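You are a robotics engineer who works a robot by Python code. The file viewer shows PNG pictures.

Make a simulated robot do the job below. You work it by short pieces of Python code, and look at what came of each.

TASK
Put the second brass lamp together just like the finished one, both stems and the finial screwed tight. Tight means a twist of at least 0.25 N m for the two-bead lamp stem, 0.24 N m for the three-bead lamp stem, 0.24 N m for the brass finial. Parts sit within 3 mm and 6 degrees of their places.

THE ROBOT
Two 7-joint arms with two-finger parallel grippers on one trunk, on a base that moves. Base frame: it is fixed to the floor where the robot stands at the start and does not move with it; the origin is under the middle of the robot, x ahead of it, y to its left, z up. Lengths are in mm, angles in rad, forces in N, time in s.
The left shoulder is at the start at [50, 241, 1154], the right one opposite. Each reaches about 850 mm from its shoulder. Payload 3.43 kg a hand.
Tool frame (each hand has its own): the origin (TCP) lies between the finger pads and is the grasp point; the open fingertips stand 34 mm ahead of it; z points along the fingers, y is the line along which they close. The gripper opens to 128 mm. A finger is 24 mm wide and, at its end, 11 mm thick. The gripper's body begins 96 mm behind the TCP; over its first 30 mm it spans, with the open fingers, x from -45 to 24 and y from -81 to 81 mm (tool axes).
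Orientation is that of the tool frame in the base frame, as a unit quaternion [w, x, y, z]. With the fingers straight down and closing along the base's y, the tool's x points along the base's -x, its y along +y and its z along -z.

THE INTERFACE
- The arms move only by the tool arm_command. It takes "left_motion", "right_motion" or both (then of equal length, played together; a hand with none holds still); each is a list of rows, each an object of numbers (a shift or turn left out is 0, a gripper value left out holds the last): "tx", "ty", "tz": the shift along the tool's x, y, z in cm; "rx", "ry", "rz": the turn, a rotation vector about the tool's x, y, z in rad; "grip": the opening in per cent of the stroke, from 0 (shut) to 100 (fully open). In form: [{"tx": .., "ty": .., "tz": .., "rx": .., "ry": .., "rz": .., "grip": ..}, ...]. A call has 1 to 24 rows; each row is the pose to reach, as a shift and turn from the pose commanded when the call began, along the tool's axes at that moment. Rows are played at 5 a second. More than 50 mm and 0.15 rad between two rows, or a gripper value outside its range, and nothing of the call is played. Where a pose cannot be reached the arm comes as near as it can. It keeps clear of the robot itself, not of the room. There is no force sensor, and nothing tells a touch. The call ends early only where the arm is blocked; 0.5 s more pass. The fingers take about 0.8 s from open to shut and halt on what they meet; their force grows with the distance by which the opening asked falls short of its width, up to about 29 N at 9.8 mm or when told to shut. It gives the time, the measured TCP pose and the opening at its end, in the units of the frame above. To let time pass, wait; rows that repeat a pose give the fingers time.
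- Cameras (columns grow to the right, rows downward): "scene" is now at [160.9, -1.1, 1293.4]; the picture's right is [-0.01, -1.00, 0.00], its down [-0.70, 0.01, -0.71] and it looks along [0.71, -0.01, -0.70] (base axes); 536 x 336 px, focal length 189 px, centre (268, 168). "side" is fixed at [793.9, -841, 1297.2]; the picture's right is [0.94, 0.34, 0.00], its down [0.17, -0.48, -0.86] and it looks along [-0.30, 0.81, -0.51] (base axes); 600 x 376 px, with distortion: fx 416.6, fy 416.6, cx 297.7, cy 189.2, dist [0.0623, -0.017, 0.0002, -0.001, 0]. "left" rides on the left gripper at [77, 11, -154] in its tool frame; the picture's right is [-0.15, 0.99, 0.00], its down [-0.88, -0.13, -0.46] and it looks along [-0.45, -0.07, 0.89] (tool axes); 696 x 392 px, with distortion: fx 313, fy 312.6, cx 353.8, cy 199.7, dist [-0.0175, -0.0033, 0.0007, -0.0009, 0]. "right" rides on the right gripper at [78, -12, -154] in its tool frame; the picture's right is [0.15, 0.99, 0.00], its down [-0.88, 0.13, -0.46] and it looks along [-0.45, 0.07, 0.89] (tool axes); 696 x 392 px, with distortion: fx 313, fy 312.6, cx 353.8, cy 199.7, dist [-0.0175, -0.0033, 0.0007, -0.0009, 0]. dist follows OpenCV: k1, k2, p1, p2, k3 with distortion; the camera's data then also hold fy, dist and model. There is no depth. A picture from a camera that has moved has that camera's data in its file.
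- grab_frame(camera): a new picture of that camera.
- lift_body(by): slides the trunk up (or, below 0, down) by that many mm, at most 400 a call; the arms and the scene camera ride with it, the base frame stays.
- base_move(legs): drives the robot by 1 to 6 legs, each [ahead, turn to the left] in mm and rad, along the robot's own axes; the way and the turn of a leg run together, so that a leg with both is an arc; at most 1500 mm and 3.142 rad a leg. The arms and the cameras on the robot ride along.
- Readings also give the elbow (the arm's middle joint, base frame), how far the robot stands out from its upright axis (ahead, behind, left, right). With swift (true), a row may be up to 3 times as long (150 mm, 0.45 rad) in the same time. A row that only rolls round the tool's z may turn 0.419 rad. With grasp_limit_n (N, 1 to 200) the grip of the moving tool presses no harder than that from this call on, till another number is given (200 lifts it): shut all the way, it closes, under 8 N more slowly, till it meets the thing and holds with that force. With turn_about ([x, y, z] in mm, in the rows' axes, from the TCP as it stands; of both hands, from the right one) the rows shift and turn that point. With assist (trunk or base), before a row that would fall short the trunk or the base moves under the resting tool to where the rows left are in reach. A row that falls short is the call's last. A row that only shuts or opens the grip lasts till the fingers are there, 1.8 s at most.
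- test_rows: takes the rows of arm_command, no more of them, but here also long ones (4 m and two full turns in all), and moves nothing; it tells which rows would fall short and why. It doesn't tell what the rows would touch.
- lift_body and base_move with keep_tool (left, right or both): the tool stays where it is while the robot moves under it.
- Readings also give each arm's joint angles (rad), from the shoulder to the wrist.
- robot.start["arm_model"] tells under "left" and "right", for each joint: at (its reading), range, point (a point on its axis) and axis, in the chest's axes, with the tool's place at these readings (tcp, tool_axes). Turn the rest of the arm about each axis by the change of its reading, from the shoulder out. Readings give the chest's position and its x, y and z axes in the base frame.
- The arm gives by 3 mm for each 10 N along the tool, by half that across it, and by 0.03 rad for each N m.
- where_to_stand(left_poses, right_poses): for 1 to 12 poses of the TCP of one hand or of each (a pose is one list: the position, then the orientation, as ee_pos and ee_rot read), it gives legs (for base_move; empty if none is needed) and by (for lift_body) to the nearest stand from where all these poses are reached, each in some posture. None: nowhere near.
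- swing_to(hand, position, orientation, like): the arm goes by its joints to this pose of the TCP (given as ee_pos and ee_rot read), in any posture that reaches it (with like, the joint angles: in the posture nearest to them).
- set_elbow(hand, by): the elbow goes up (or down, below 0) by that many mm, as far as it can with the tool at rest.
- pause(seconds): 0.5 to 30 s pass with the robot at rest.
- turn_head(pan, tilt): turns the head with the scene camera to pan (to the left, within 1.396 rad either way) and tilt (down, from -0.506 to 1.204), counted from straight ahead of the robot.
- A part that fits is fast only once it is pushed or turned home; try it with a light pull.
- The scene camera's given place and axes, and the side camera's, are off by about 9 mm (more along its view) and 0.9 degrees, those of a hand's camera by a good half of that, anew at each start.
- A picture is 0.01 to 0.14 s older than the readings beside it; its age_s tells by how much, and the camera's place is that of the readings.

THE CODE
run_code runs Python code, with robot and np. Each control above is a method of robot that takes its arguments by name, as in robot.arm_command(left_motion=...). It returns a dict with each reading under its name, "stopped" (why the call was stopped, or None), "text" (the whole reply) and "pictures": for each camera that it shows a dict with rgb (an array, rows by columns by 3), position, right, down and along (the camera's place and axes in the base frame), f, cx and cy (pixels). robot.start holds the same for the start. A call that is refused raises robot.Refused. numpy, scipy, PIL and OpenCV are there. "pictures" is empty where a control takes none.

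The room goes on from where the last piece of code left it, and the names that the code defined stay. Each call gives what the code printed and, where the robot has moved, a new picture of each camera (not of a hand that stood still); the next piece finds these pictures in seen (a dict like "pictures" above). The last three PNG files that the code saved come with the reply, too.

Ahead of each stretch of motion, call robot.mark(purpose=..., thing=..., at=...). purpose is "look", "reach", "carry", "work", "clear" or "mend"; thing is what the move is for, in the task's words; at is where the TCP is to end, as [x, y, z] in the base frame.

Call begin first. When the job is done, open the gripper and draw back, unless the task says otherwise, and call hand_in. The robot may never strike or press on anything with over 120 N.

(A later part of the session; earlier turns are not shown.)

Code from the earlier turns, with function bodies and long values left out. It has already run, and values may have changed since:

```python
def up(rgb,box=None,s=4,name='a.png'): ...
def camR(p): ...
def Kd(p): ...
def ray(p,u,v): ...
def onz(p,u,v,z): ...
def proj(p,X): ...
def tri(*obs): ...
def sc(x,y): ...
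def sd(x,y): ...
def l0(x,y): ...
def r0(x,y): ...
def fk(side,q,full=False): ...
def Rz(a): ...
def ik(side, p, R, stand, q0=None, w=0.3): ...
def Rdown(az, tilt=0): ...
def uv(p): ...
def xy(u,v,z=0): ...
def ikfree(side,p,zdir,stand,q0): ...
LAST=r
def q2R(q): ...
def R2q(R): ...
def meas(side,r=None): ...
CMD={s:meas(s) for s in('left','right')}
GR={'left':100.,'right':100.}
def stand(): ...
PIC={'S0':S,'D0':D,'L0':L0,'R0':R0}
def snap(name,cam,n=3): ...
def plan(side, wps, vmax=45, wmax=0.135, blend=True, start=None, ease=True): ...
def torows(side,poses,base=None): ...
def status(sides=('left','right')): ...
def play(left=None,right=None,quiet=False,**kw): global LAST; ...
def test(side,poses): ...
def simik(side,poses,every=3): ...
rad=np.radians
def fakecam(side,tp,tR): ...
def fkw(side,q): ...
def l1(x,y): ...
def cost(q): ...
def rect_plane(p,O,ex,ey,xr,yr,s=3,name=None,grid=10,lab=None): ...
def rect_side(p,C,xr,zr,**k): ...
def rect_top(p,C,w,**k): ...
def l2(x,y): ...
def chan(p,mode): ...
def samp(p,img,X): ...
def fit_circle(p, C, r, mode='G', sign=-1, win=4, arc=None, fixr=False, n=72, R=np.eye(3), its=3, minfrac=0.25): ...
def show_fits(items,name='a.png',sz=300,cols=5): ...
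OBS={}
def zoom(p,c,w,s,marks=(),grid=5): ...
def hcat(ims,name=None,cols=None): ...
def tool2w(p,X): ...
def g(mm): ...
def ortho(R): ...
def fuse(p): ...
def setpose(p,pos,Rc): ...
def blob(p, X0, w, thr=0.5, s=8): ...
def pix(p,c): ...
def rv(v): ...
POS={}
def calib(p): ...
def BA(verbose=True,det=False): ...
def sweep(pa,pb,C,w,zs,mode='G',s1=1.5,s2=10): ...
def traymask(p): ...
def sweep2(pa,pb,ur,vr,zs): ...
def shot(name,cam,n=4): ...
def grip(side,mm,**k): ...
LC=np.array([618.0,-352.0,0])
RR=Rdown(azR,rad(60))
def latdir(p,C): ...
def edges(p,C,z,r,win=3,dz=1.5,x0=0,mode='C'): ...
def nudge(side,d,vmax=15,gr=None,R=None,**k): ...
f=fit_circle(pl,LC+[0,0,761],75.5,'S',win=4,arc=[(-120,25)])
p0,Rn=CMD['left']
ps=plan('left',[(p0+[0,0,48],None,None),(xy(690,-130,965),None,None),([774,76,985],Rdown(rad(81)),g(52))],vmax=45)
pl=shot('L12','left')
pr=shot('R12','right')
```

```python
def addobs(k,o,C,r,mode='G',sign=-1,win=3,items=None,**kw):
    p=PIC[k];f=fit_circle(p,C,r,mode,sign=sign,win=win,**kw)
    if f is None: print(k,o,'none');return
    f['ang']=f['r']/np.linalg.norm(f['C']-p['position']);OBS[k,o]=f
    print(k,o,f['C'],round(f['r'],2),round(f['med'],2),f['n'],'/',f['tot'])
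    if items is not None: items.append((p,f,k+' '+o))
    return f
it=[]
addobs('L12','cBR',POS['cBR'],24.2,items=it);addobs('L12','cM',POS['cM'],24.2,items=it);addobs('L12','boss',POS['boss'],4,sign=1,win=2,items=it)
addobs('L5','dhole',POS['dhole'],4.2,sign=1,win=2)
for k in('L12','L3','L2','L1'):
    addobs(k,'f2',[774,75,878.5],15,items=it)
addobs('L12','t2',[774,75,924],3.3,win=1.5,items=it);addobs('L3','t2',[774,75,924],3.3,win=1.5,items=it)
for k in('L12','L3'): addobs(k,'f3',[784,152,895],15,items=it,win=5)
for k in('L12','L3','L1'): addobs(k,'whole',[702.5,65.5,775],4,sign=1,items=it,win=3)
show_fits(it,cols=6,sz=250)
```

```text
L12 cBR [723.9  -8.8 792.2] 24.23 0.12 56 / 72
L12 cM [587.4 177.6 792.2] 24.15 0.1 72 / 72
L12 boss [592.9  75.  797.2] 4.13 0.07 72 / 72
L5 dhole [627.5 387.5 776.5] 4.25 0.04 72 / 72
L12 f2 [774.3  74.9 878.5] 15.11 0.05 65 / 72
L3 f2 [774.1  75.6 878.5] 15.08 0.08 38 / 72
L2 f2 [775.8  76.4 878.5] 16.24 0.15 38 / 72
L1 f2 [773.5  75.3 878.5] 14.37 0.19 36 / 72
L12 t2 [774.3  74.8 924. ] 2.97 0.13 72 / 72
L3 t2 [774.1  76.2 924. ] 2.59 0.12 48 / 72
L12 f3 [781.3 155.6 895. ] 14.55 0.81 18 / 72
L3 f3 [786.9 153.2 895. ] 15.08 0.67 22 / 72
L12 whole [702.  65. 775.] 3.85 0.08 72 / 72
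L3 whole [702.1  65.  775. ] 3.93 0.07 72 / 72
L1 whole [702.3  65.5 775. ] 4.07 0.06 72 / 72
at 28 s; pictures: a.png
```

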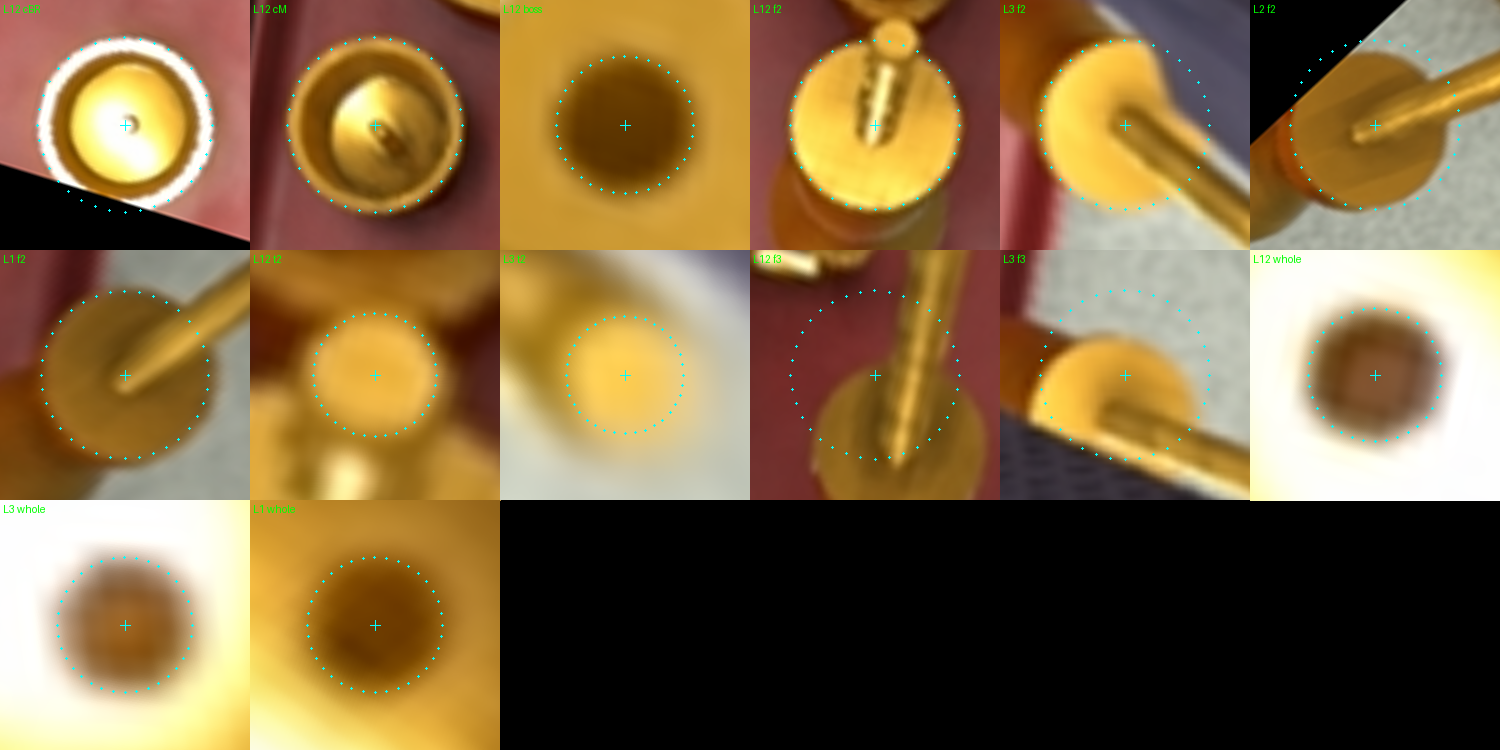

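```python
for k in[('L12','f3'),('L3','f3'),('L2','f2'),('L1','f2')]: OBS.pop(k)
ps=plan('left',[([774.4,75.4,869],None,g(46))],vmax=28)
play(left=ps)
pl=shot('L13','left')
f=fit_circle(pl,[774.2,75.1,878.5],15.1,'G',win=2.5);print(f['C'],f['r'],f['n'],'in tool',(pl['best'][1].T@(f['C']-pl['best'][0])).round(2))
f2=fit_circle(pl,[774.2,75.1,924],3,'G',win=1.5);print(f2['C'],f2['r'],f2['n'],'in tool',(pl['best'][1].T@(f2['C']-pl['best'][0])).round(2))
up(pl['rgb'],(250,100,480,300),5,'a.png')
```

```text
note None ["left joints allow a turn about the tool's z of: [2.269, -3.665]"]
left pos [774.2  73.9 868.2] uv [750.3 204.6] err [-0.2 -1.5 -0.8] rerr [-0.    -0.003 -0.001] open 46.6 q [0.984, 1.656, -1.319, 1.895, -1.637, 1.237, -0.735] elb [543. 399.] 1203.8
t 30.6 chest [196.6, -76.4, 1193.8] base [197.9, -79.5, -0.735]
[773.7  74.9 878.5] 15.05148079538165 61 in tool [ -0.8   0.6 -10.1]
[775.5  75.  924. ] 3.5415119584758394 34 in tool [ -1.2  -1.3 -55.6]
at 31 s; pictures: scene, left, side, a.png
```

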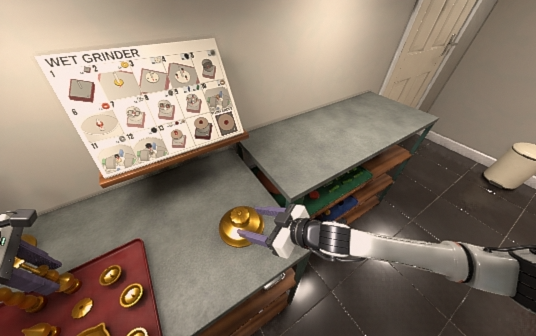

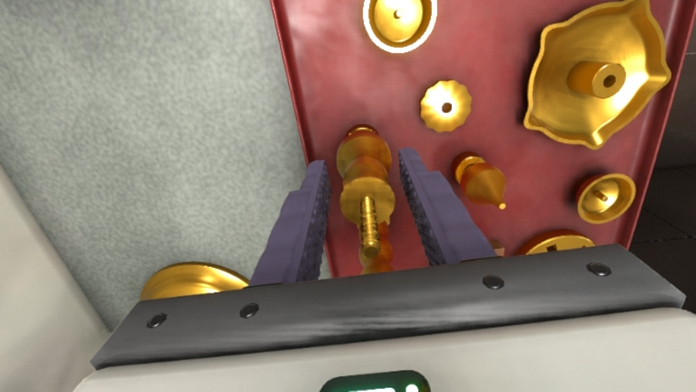

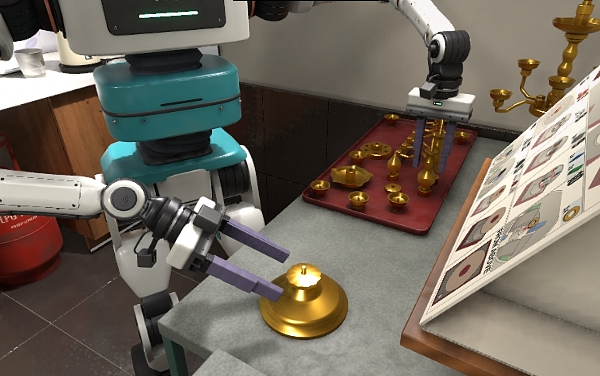

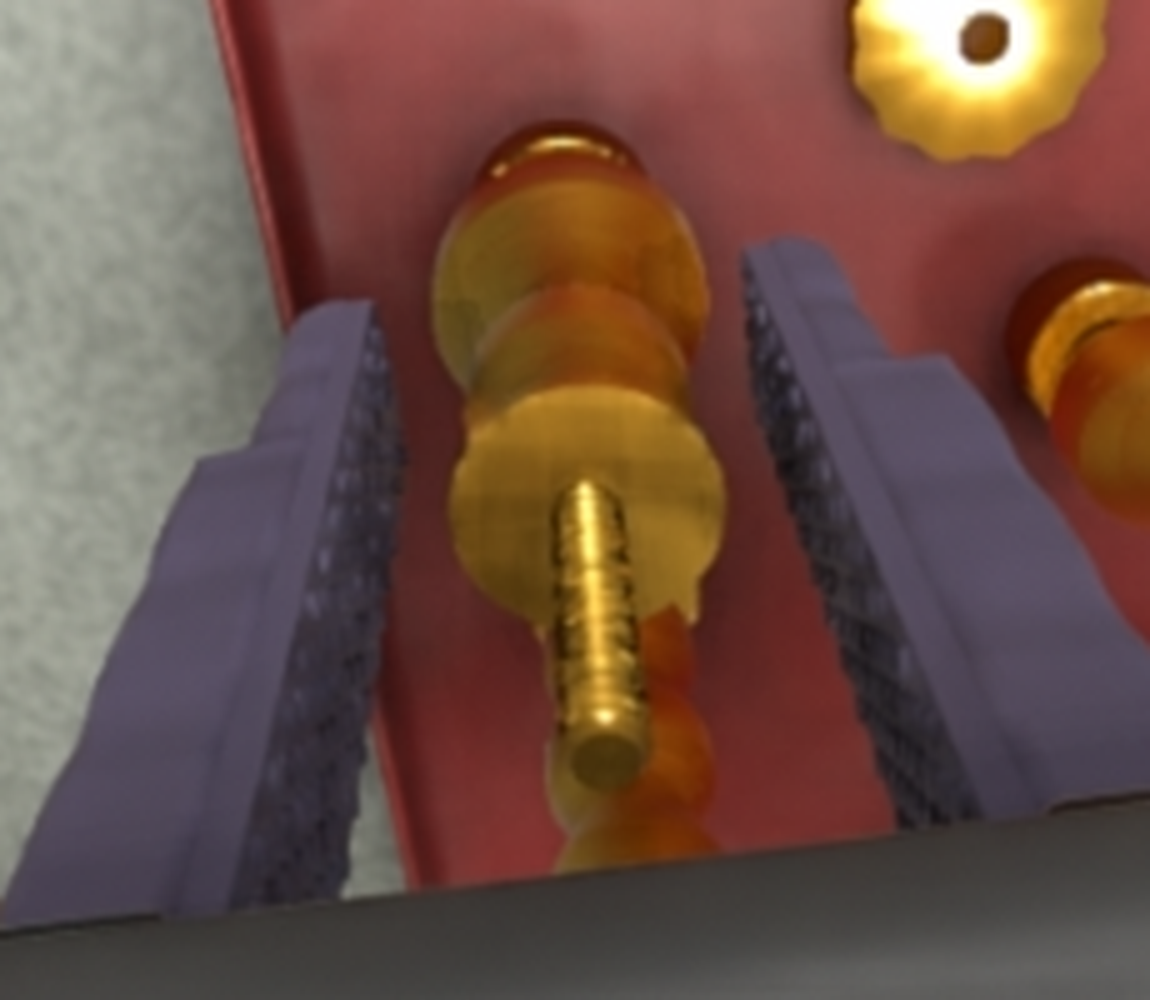

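```python
p0,Rn=CMD['left'];p1=p0+Rn@np.array([-.8,.4,0])
play(left=[(p1,Rn,GR['left']),(p1,Rn,0.)])
pl=shot('L14','left')
f=fit_circle(pl,[774.2,75.1,878.5],15.1,'G',win=2.5);print(f['C'],f['r'],f['n'],'in tool',(pl['best'][1].T@(f['C']-pl['best'][0])).round(2),pl['best'][0])
p0,Rn=CMD['left']
LC=np.array([618.3,-353.8,0])
ps=plan('left',[(p0+[0,0,60],None,None),(xy(742,150,975),Rdown(rad(100)),None),(xy(700,-50,985),Rdown(rad(175)),None),(LC+[0,0,962],Rdown(rad(232)),None)],vmax=42)
simik('left',ps,3);test('left',ps)
up(pl['rgb'],(250,100,480,300),5,'a.png')
```

```text
note None ["left joints allow a turn about the tool's z of: [2.269, -3.665]"]
left pos [775.2  75.8 867.9] uv [751.  206.6] err [ 1.1 -0.5 -1.1] rerr [-0.002 -0.007 -0.   ] open 29.4 q [0.984, 1.66, -1.319, 1.897, -1.637, 1.234, -0.737] elb [541. 402.] 1204.2
t 31.7 chest [196.6, -76.4, 1193.8] base [197.9, -79.5, -0.735]
[774.9  75.5 878.5] 14.975874621886579 45 in tool [  0.5   0.1 -10.8] [775.1  75.9 867.7]
0 [749 206] 889 0.0 [ 1.01  1.68 -1.28  1.91 -1.61  1.3  -0.75] [536 402] 1206
3 [743 160] 966 0.0 [ 1.14  1.61 -1.12  1.99 -1.55  1.58 -0.34] [551 392] 1199
6 [731  99] 977 0.0 [ 1.18  1.44 -1.09  2.03 -1.57  1.68  0.25] [589 362] 1180
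9 [718  39] 980 0.0 [ 1.23  1.25 -1.1   2.03 -1.6   1.75  0.82] [625 320] 1163
12 [706 -21] 983 0.0 [ 1.27  1.05 -1.12  2.   -1.63  1.8   1.36] [655 267] 1152
15 [693 -89] 980 0.0 [ 1.31  0.83 -1.17  1.9  -1.68  1.82  1.87] [677 201] 1143
18 [ 681 -166] 971 0.0 [ 1.34  0.59 -1.22  1.72 -1.73  1.81  2.33] [683 126] 1138
21 [ 670 -235] 962 0.0 [ 1.37  0.37 -1.27  1.51 -1.78  1.78  2.69] [674  59] 1139
22 [ 669 -243] 962 0.0 [ 1.37  0.34 -1.27  1.48 -1.79  1.78  2.72] [672  51] 1139
23 rows; every row is in reach
at 32 s; pictures: scene, left, side, a.png
```

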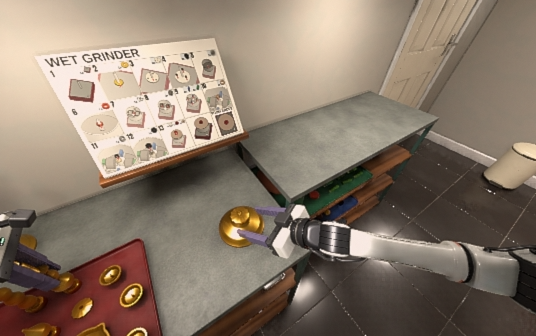

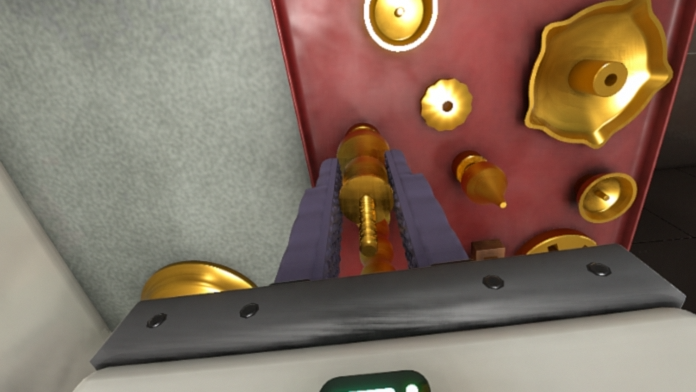

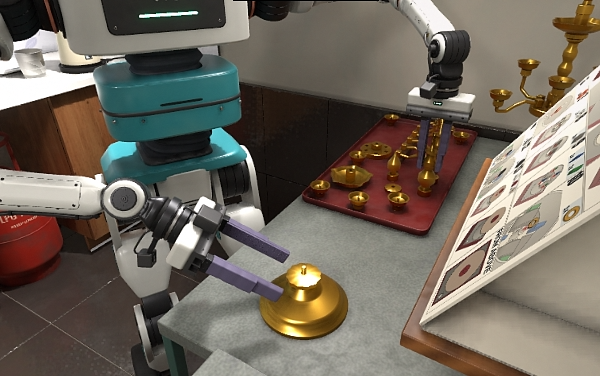

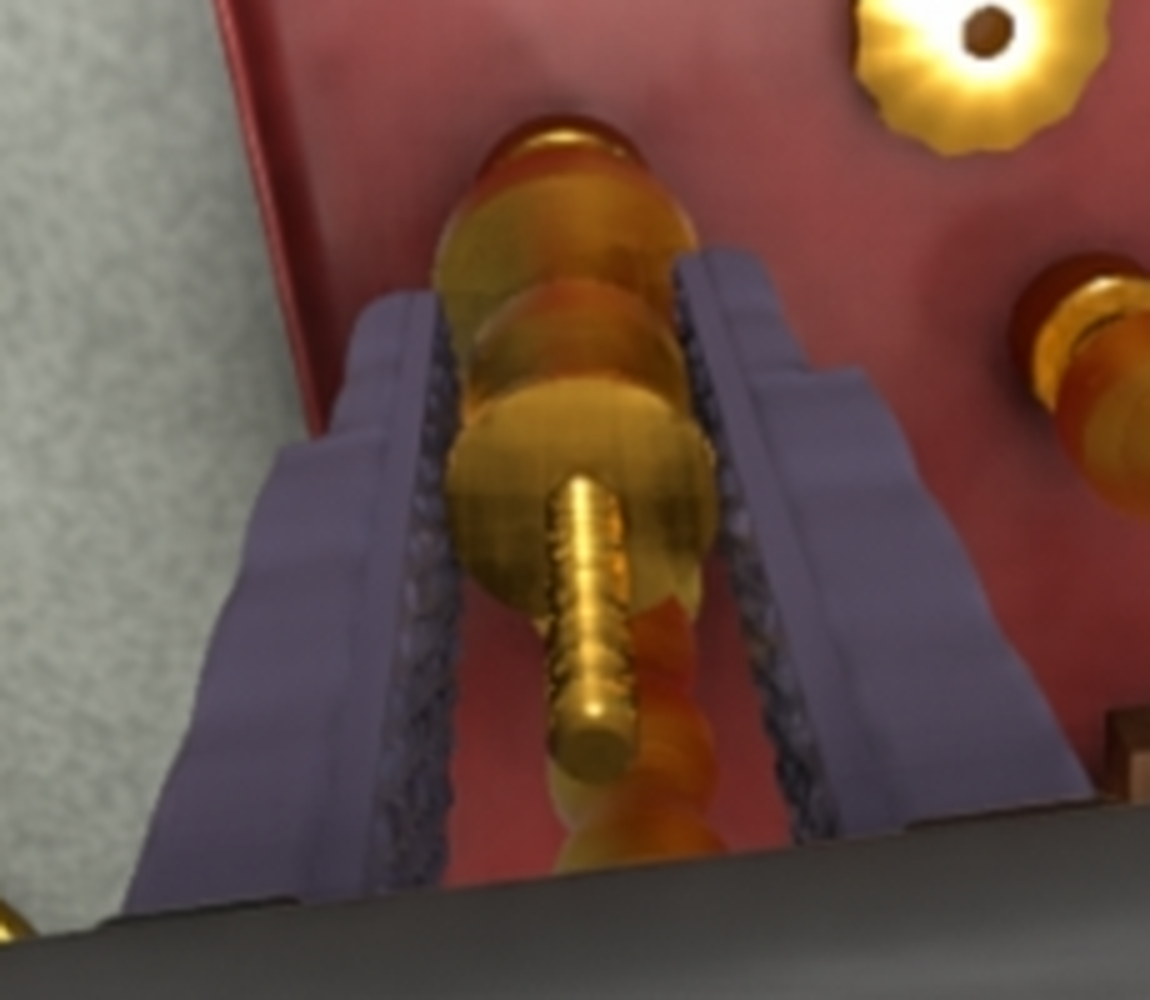

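```python
robot.mark(purpose='carry',thing='two-bead lamp stem onto the base stud',at=[618.3,-353.8,946])
p0,Rn=CMD['left']
psL=plan('left',[(p0+[0,0,60],None,None),(xy(742,150,975),Rdown(rad(100)),None),(xy(700,-50,985),Rdown(rad(175)),None),(LC+[0,0,965],Rdown(rad(232)),None),(LC+[0,0,953],None,None)],vmax=42)
press=LC+[0,0,785.5]-RR@np.array([12,0,34.])
psR=plan('right',[(press+[0,0,9],None,None),(press,None,None)],vmax=4)
psR=[(CMD['right'][0],RR,GR['right'])]*(len(psL)-len(psR)-2)+psR
play(left=psL,right=psR)
pl=shot('L15','left');pr=shot('R15','right');pd=shot('D15','side')
hcat([rect_side(pr,LC,(-55,55),(770,880),s=7),rect_side(pd,LC,(-45,45),(790,900),s=7)],'a.png');
up(pl['rgb'],(250,50,480,280),5,'b.png')
```

```text
note None ["left joints allow a turn about the tool's z of: [5.76, -0.175]", "right joints allow a turn about the tool's z of: [3.491, -0.524]"]
left pos [ 618.5 -356.4  953.4] uv [ 670.1 -245.9] err [ 0.2 -2.6  0.4] rerr [0.    0.    0.004] open 29.4 q [1.389, 0.353, -1.333, 1.471, -1.758, 1.724, 2.73] elb [677.  54.] 1145.2
right pos [ 596.9 -359.3  818.6] uv [ 649.3 -252.5] err [1.2 0.6 5.7] rerr [ 0.005 -0.012  0.004] open 81.0 q [0.845, 0.525, -1.508, 1.677, -2.791, 0.347, -2.51] elb [ 221. -501.] 1013.9
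t 36.8 chest [196.6, -76.5, 1196.5] base [198.0, -79.4, -0.735]
at 37 s; pictures: scene, right, left, side, a.png, b.png
```

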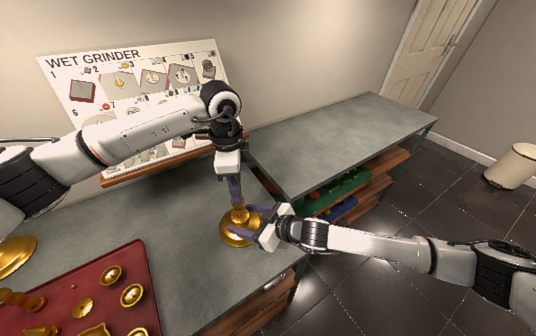

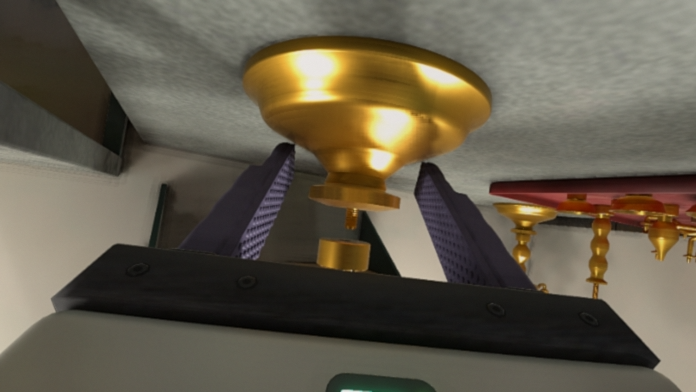

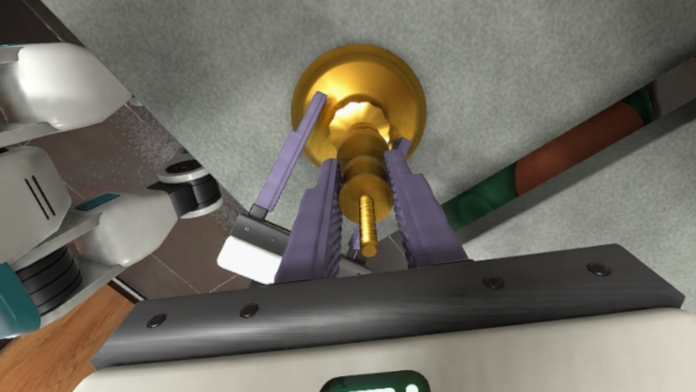

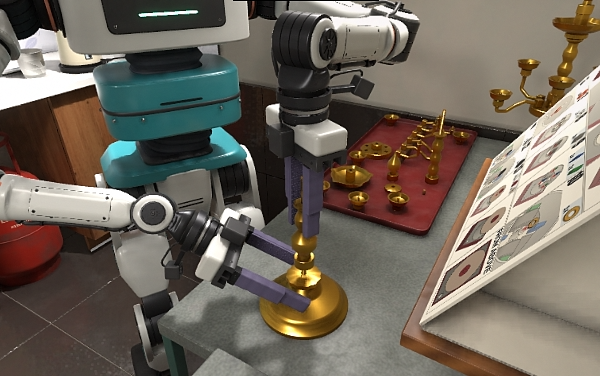

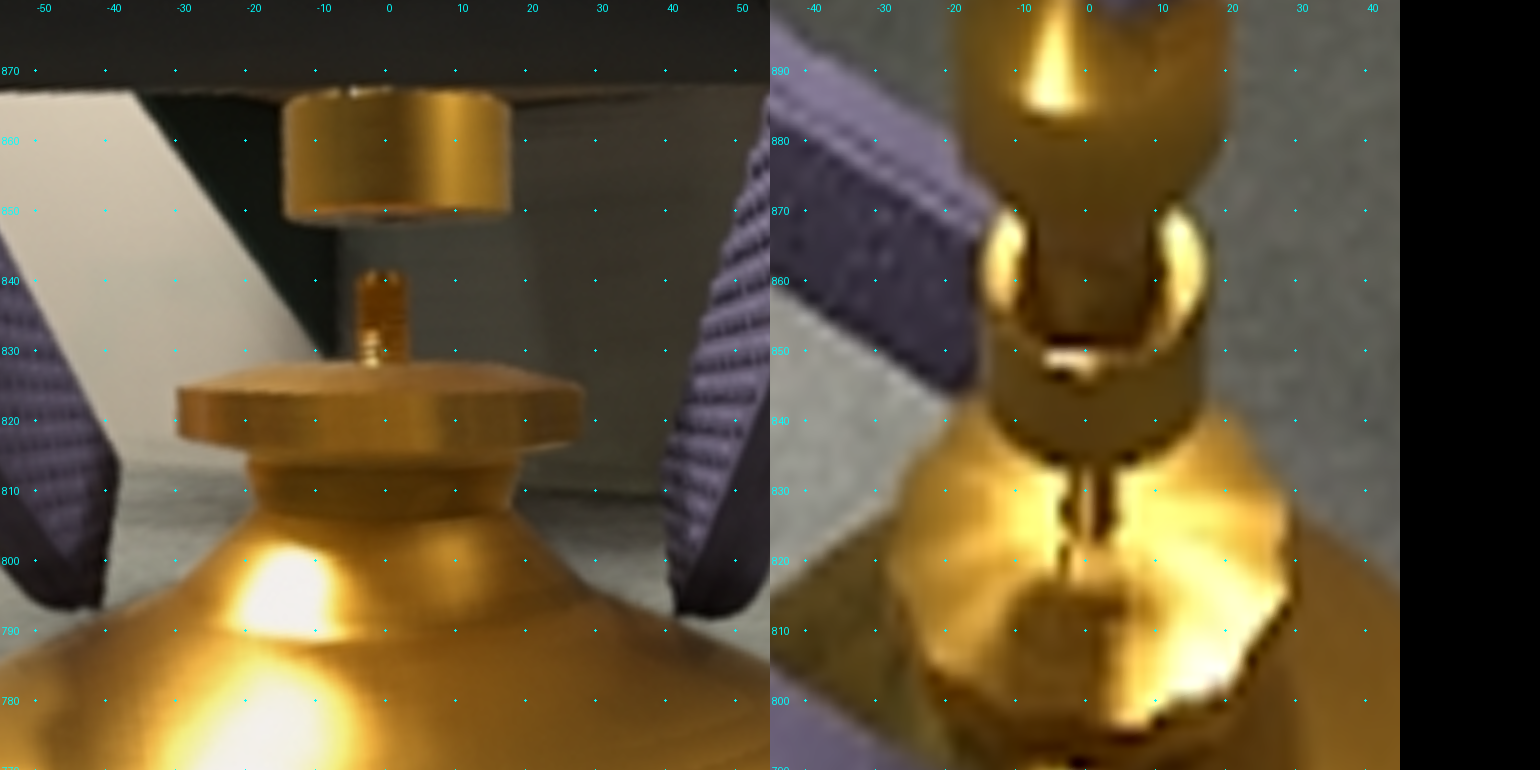

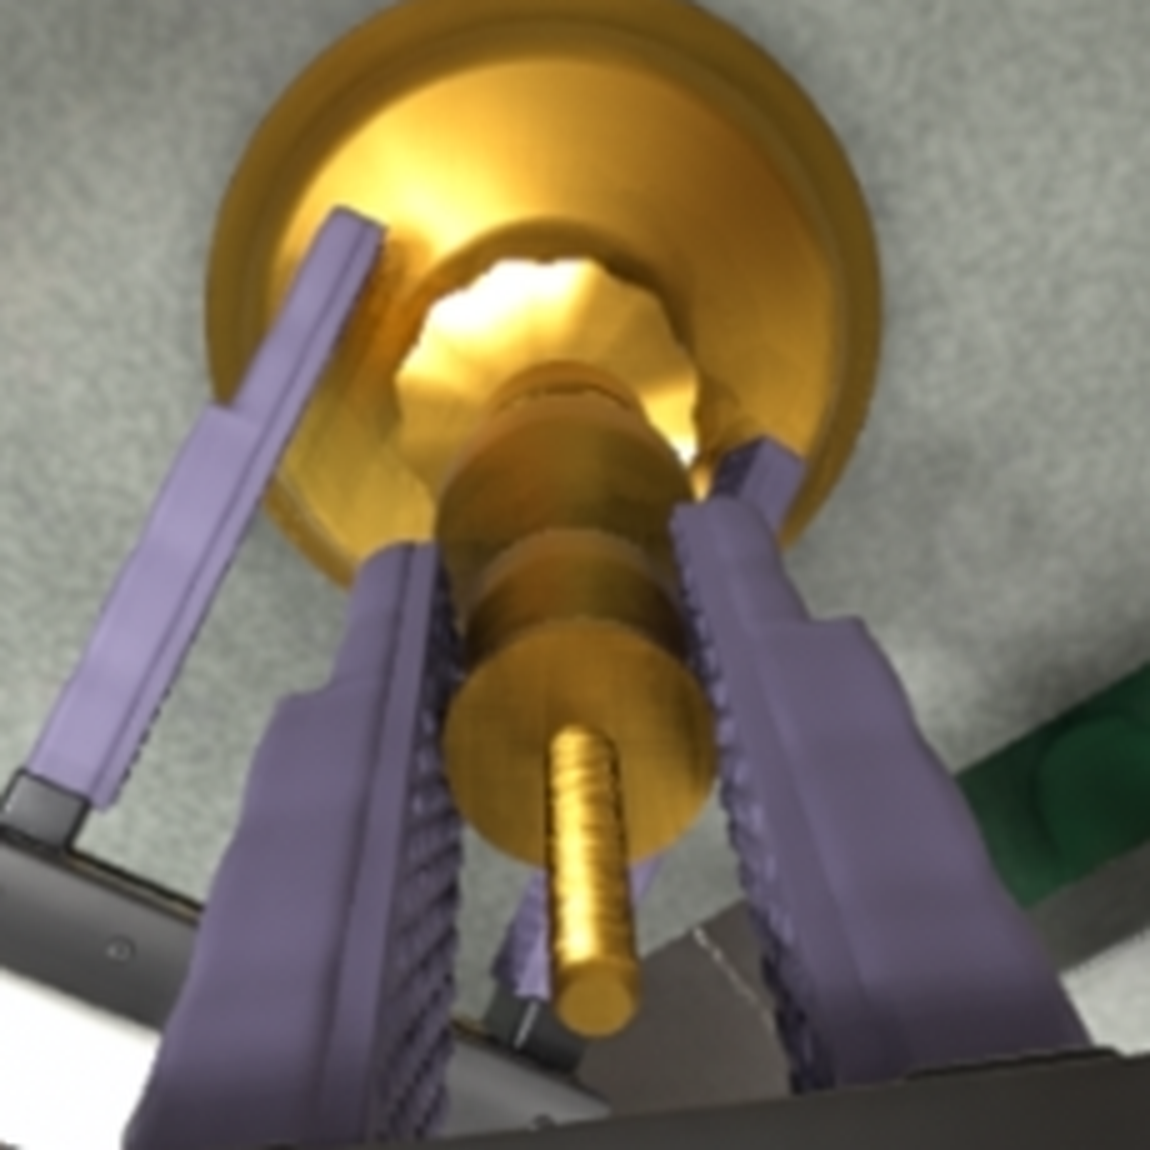

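```python
def solve2(*cons):
    A=np.array([c[0][:2] for c in cons]);b=np.array([c[1] for c in cons]);w=np.array([c[2] if len(c)>2 else 1 for c in cons])
    return np.r_[np.linalg.lstsq(A*w[:,None],b*w,rcond=None)[0],0]
def foot_off(pr,pd,zf):
    a=edges(pr,LC,zf+7,16,4,dz=3);b=edges(pr,LC,821,29,2.5,dz=1.5);b2=edges(pr,LC,811,18.5,2.5,dz=1);s=edges(pr,LC,835,3.5,2,dz=2,mode='S')
    c=edges(pd,LC,zf+12,16,3.5,dz=2,mode='S');
    print('R foot',np.round(a,2),'disc',np.round(b,2),'neck',np.round(b2,2),'stud',np.round(s,2),'| D foot',np.round(c,2))
    return a[0],s[0],b2[0],c[0]
pr,pd=PIC['R15'],PIC['D15']
print(foot_off(pr,pd,849))
for k in('D0','D12','D15'):
    f=fit_circle(PIC[k],LC+[0,0,763],75.5,'S',win=4,arc=[(-120,100)]);print(k,'base',f['C'],f['r'],(f['C']-LC)@latdir(pd,LC))
f=fit_circle(PIC['D0'],LC+[0,0,813],19.3,'G',win=3);print((f['C']-LC)@latdir(pd,LC))
print('D bead',edges(pd,LC,895,20,3,dz=2,mode='S'))
pl=PIC['L15']
f=fit_circle(pl,LC+[0,0,761],75.8,'S',win=4,arc=[(-50,150)]);print('L base',f['C'],f['r'],f['med'],f['n'],f['tot'],pl['best'][0])
f=fit_circle(pl,tool2w(pl,[0,0,-10.5]),15.1,'G',win=2.5);print(f['C'],f['r'],f['n'],'in tool',(pl['best'][1].T@(f['C']-pl['best'][0])).round(2))
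```

```text
R foot [ 1.6 16.2] disc [-1.1 28.8] neck [-0.1 18.9] stud [-0.2  3.1] | D foot [-2.  14.6]
(np.float64(1.6499999999999995), np.float64(-0.19999999999999973), np.float64(-0.049999999999998934), np.float64(-2.0500000000000007))
D0 base [ 618.7 -355.4  763. ] 76.58302223576298 -0.18458733945597688
D12 base [ 619.1 -355.2  763. ] 76.23428059941352 0.29439443394605985
D15 base [ 619.5 -355.5  763. ] 75.84301415812182 0.5376435458640031
0.8245232571288472
D bead (np.float64(1.049999999999999), np.float64(19.35))
L base [ 619.1 -355.1  761. ] 74.89301944340886 0.0955935213553687 39 40 [ 619.1 -356.6  953. ]
[ 620.3 -356.3  963.9] 15.435954101440121 42 in tool [  1.    0.8 -10.9]
at 37 s; pictures: none, as the robot has not moved
```

```python
p0,Rn=CMD['left']
play(left=plan('left',[(p0+[-1.03,1.55,-5.5],None,None)],vmax=5),right=plan('right',[(CMD['right'][0]+[0,0,1.5],None,None)],vmax=5))
pl=shot('L16','left');pr=shot('R16','right');pd=shot('D16','side')
foot_off(pr,pd,843.5);print('D bead',edges(pd,LC,889.5,20,3,dz=2,mode='S'))
hcat([rect_side(pr,LC,(-40,40),(800,870),s=9),rect_side(pd,LC,(-35,35),(810,900),s=9)],'a.png');
```

```text
note None ["left joints allow a turn about the tool's z of: [5.76, -0.175]", "right joints allow a turn about the tool's z of: [3.491, -0.524]"]
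left pos [ 618.3 -353.2  947.2] uv [ 669.4 -242.8] err [ 1.  -0.9 -0.3] rerr [0.001 0.003 0.001] open 29.4 q [1.377, 0.36, -1.339, 1.482, -1.765, 1.716, 2.731] elb [674.  54.] 1143.2
right pos [ 596.5 -359.4  818.7] uv [ 649.  -252.6] err [0.8 0.5 4.3] rerr [ 0.005 -0.009  0.004] open 80.8 q [0.846, 0.525, -1.508, 1.681, -2.787, 0.351, -2.51] elb [ 223. -501.] 1012.4
t 37.6 chest [196.7, -76.5, 1196.5] base [198.0, -79.5, -0.735]
R foot [-1.3 16.3] disc [-1.5 28.7] neck [-0.4 19. ] stud [-0.7  3.1] | D foot [-1.8 14.2]
D bead (np.float64(1.3000000000000007), np.float64(19.3))
at 38 s; pictures: scene, left, side, a.png
```

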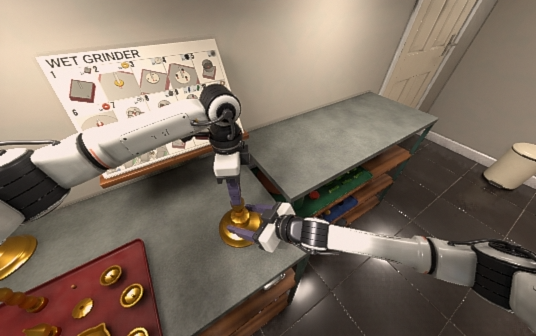

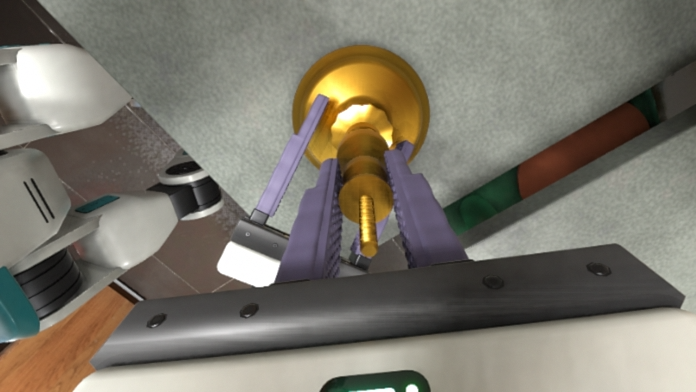

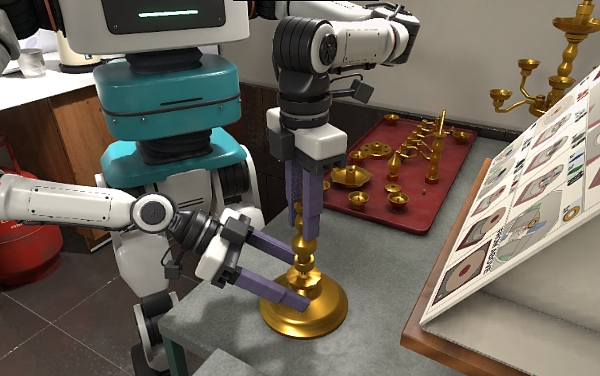

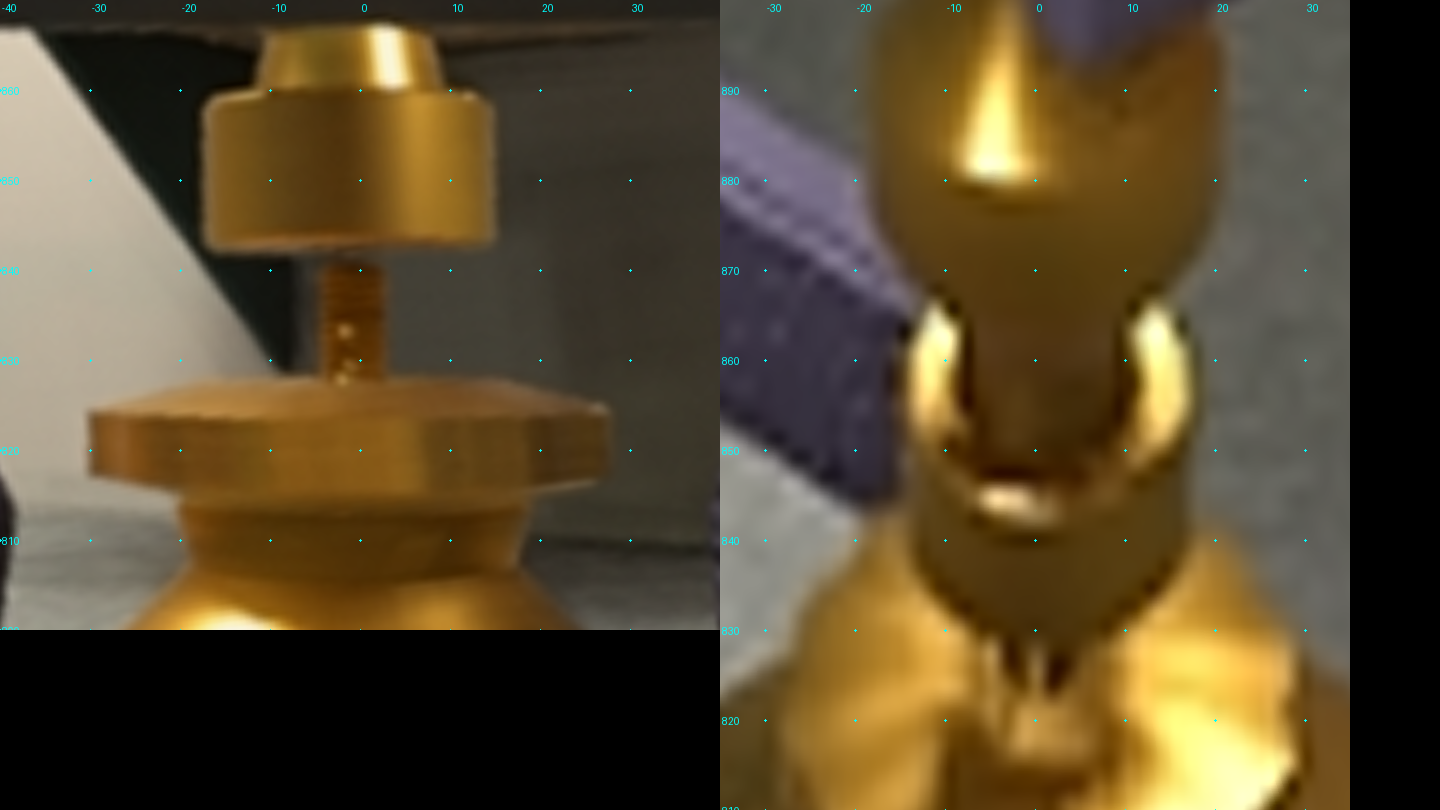

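```python
p0,Rn=CMD['left']
play(left=plan('left',[(p0+[-.7,-.55,-1],None,None),(p0+[-.7,-.55,-6.5],None,None)],vmax=2.5))
pl=shot('L17','left');pr=shot('R17','right');pd=shot('D17','side')
foot_off(pr,pd,838);print('D bead',edges(pd,LC,884,20,3,dz=2,mode='S'))
hcat([rect_side(pr,LC,(-40,40),(800,870),s=9),rect_side(pd,LC,(-35,35),(810,900),s=9)],'a.png');
def intool(pl,z,r,**k):
    f=fit_circle(pl,tool2w(pl,[0,0,z]),r,'G',**k);return (pl['best'][1].T@(f['C']-pl['best'][0])).round(2),round(f['r'],2),f['n']
print(intool(pl,-10.5,15.1,win=2.5),intool(PIC['L16'],-10.5,15.1,win=2.5))
```

```text
note None ["left joints allow a turn about the tool's z of: [5.76, -0.175]"]
left pos [ 617.6 -354.2  940. ] uv [ 668.9 -243.9] err [ 1.  -1.4 -1. ] rerr [0.001 0.003 0.001] open 29.4 q [1.368, 0.353, -1.346, 1.475, -1.773, 1.705, 2.731] elb [674.  50.] 1140.5
t 38.9 chest [196.6, -76.5, 1196.5] base [198.0, -79.4, -0.735]
R foot [-0.6 16.4] disc [-1.4 28.8] neck [-0.4 18.9] stud [-0.8  3. ] | D foot [ 0.  17.2]
D bead (np.float64(-0.25), np.float64(19.25))
(array([  0.3,   0.1, -10. ]), np.float64(15.1), 36) (array([  0.7,   0.1, -11. ]), np.float64(14.96), 34)
at 39 s; pictures: scene, left, side, a.png
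```

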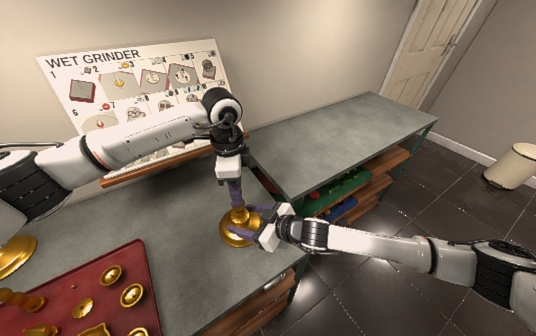

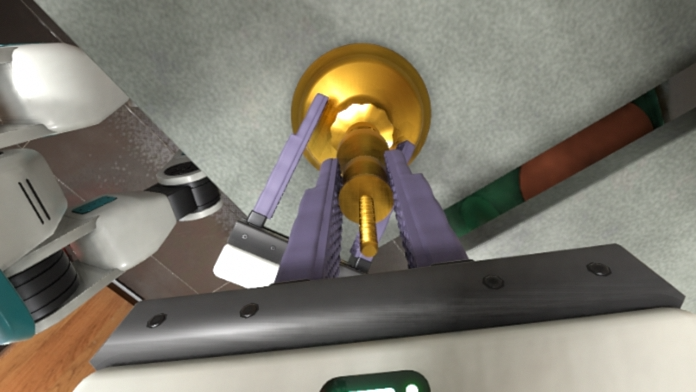

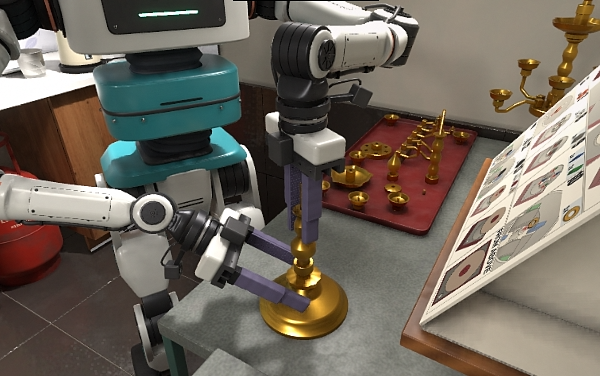

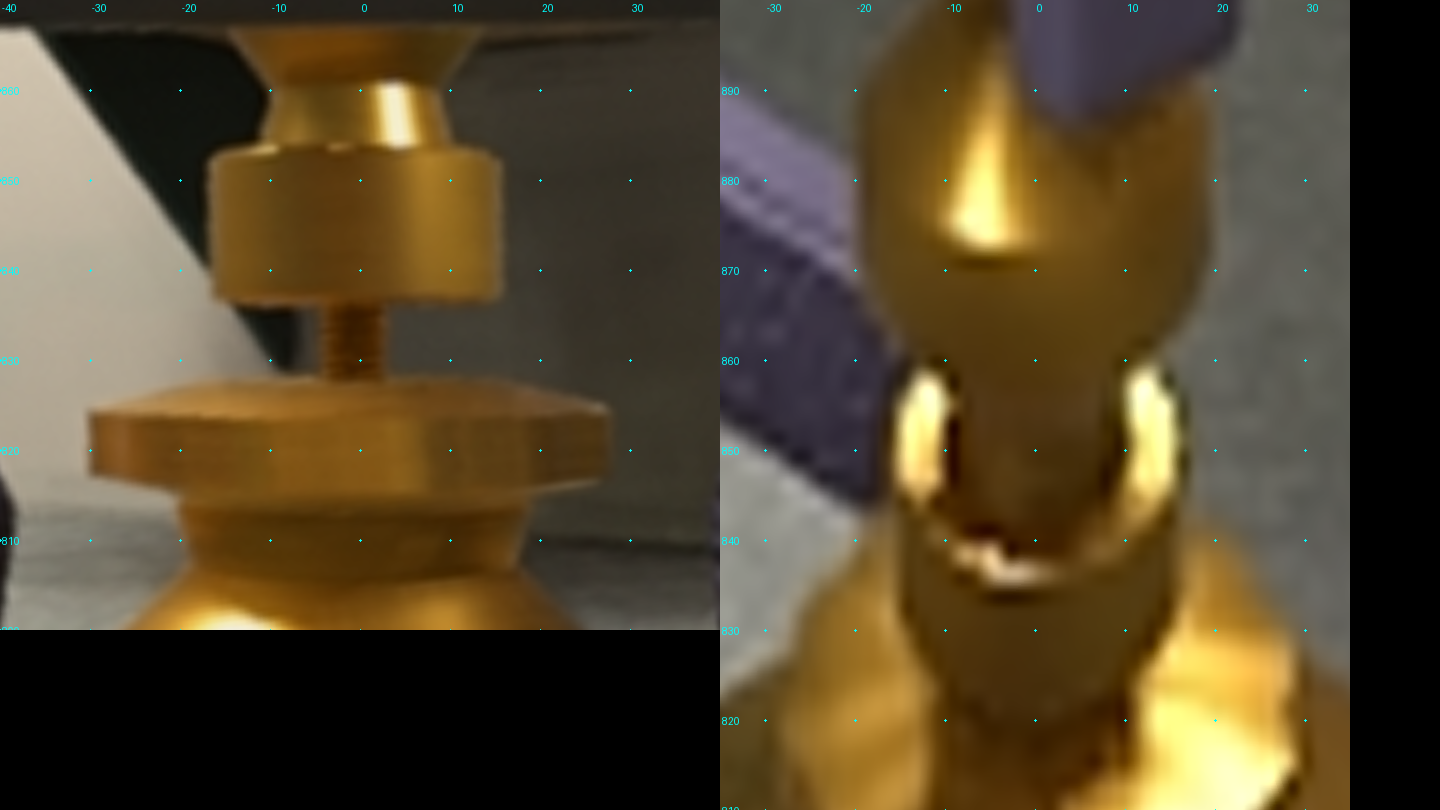

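```python
robot.mark(purpose='work',thing='screw the two-bead lamp stem tight',at=[618,-354,932])
nudge('left',[0,0,-4.5],vmax=2.5)
pl=shot('L18','left');pr=shot('R18','right')
def vedge(p,C,x,z0,win=3,dx=2,mode='C'):
    e=latdir(p,C);zs=z0+np.linspace(-win,win,int(win*20)+1);xs=x+np.linspace(-dx,dx,9)
    X=np.array([C[0],C[1],0.])+xs[:,None,None]*e+zs[None,:,None]*np.array([0,0,1.])
    imgs=[p['rgb'][...,k].astype(np.float32) for k in range(3)] if mode=='C' else [chan(p,mode)]
    gq=np.sqrt(sum(np.gradient(samp(p,im,X)[0].mean(0))**2 for im in imgs));return round(float(zs[gq.argmax()]),2)
print(intool(pl,-10.5,15.1,win=2.5))
hcat([rect_side(pr,LC,(-40,40),(800,870),s=12)],'a.png');
```

```text
note None ["left joints allow a turn about the tool's z of: [5.76, -0.349]"]
left pos [ 617.5 -354.5  936.8] uv [ 668.8 -244.2] err [ 0.9 -1.7  0.3] rerr [-0.003  0.001  0.004] open 29.4 q [1.363, 0.36, -1.347, 1.477, -1.777, 1.698, 2.728] elb [676.  55.] 1139.5
t 39.8 chest [196.8, -76.5, 1196.5] base [198.0, -79.5, -0.735]
(array([  0.7,   0.1, -10.8]), np.float64(14.99), 36)
at 40 s; pictures: scene, left, side, a.png
```

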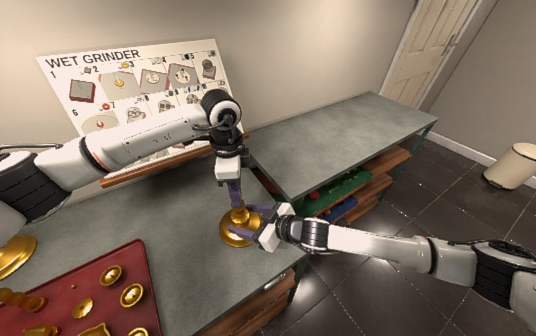

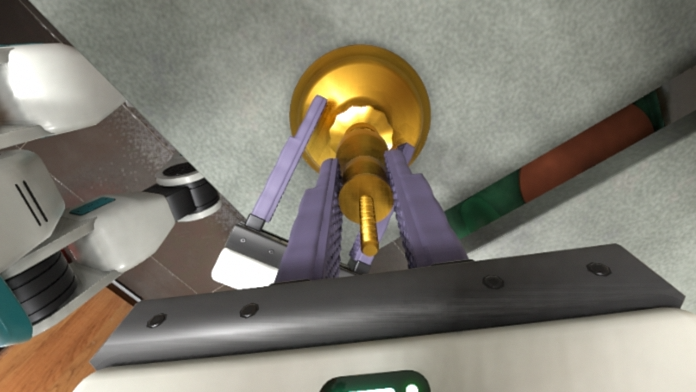

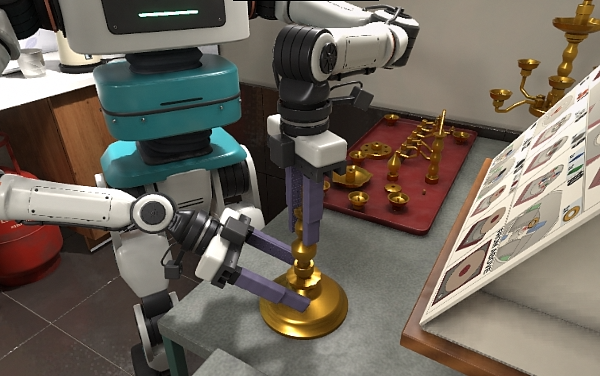

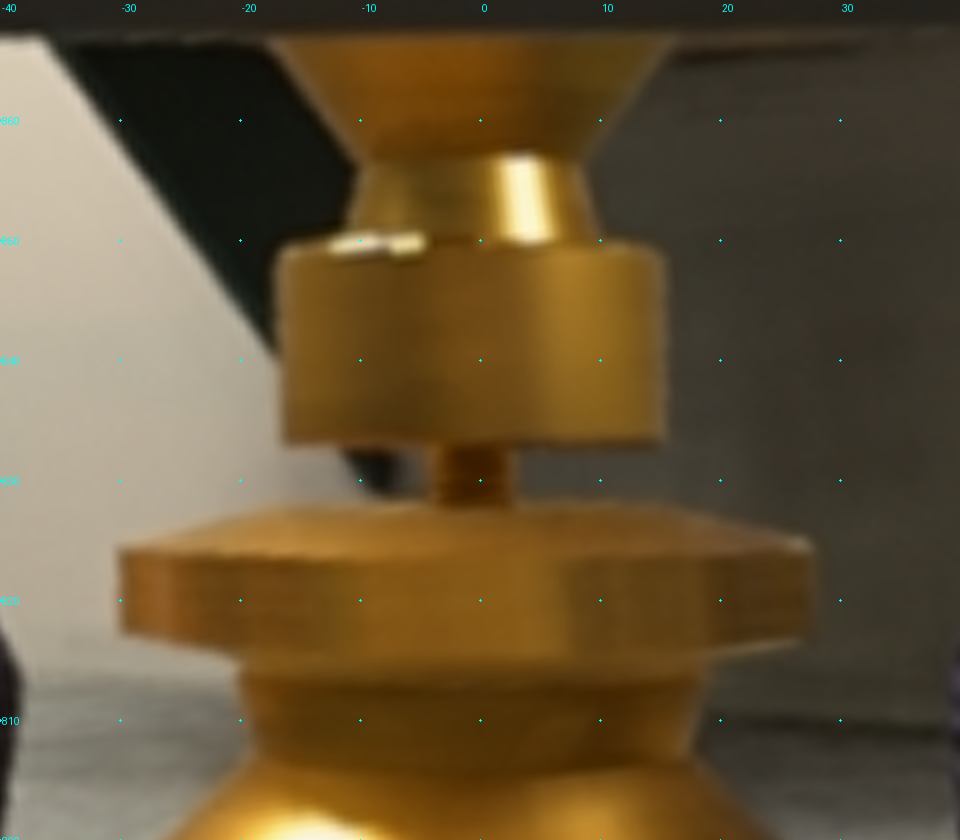

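```python
def roll_rows(ang,gr,step=.38,t=(0,0,0)):
    n=int(np.ceil(abs(ang)/step))+1;w=np.ones(n)
    if n>3: w[0]=.55;w[-1]=.45
    a=np.cumsum(w)/w.sum()*ang
    return [dict(tx=t[0],ty=t[1],tz=t[2],rz=float(x),grip=float(gr)) for x in a]
def rawcall(side,rows,quiet=False,**kw):
    global LAST
    r=robot.arm_command(**{side+'_motion':rows},**kw);LAST=r
    p0,R0_=CMD[side];e=rows[-1]
    CMD[side]=(p0+R0_@np.array([e.get(k,0) for k in('tx','ty','tz')])*10,R0_@rv([e.get(k,0) for k in('rx','ry','rz')]));GR[side]=e.get('grip',GR[side])
    extra=[l for l in r['text'].split('\n') if l.split(':')[0] not in robot.start]
    if r['stopped'] or not quiet: print('STOPPED' if r['stopped'] else 'note',r['stopped'],extra)
    if not quiet: status()
    return r
def stroke(side,ang,shift=(0,0,0),gr=0.,step=.38,**kw):
    t=tuple(float(x) for x in CMD[side][1].T@np.array(shift,float)/10)
    rows=([dict(tx=t[0],ty=t[1],tz=t[2],grip=float(gr))] if (np.any(shift) or gr!=GR[side]) else [])+roll_rows(ang,gr,step,t)
    return rawcall(side,rows,**kw)
stroke('left',5.45,shift=(.6,.2,-2.5),step=.33)
pl=shot('L19','left');pr=shot('R19','right')
print(intool(pl,-10.5,15.1,win=2.5))
hcat([rect_side(pr,LC,(-40,40),(800,870),s=12)],'a.png');
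```

```text
note None ["left joints allow a turn about the tool's z of: [0.175, -5.76]"]
left pos [ 618.3 -353.7  936.3] uv [ 669.5 -243.3] err [ 1.1 -1.1  2.3] rerr [-0.006  0.002 -0.001] open 29.4 q [1.491, 0.38, -1.534, 1.484, -1.646, 1.564, -2.705] elb [680.  60.] 1171.0
right pos [ 596.9 -358.4  818.9] uv [ 649.2 -251.6] err [1.2 1.5 4.5] rerr [ 0.005 -0.009  0.004] open 80.7 q [0.848, 0.525, -1.51, 1.681, -2.787, 0.351, -2.51] elb [ 223. -501.] 1012.1
t 44.0 chest [196.4, -76.4, 1196.5] base [198.0, -79.5, -0.735]
(array([  0.7,   0. , -10.8]), np.float64(14.98), 57)
at 44 s; pictures: scene, left, side, a.png
```

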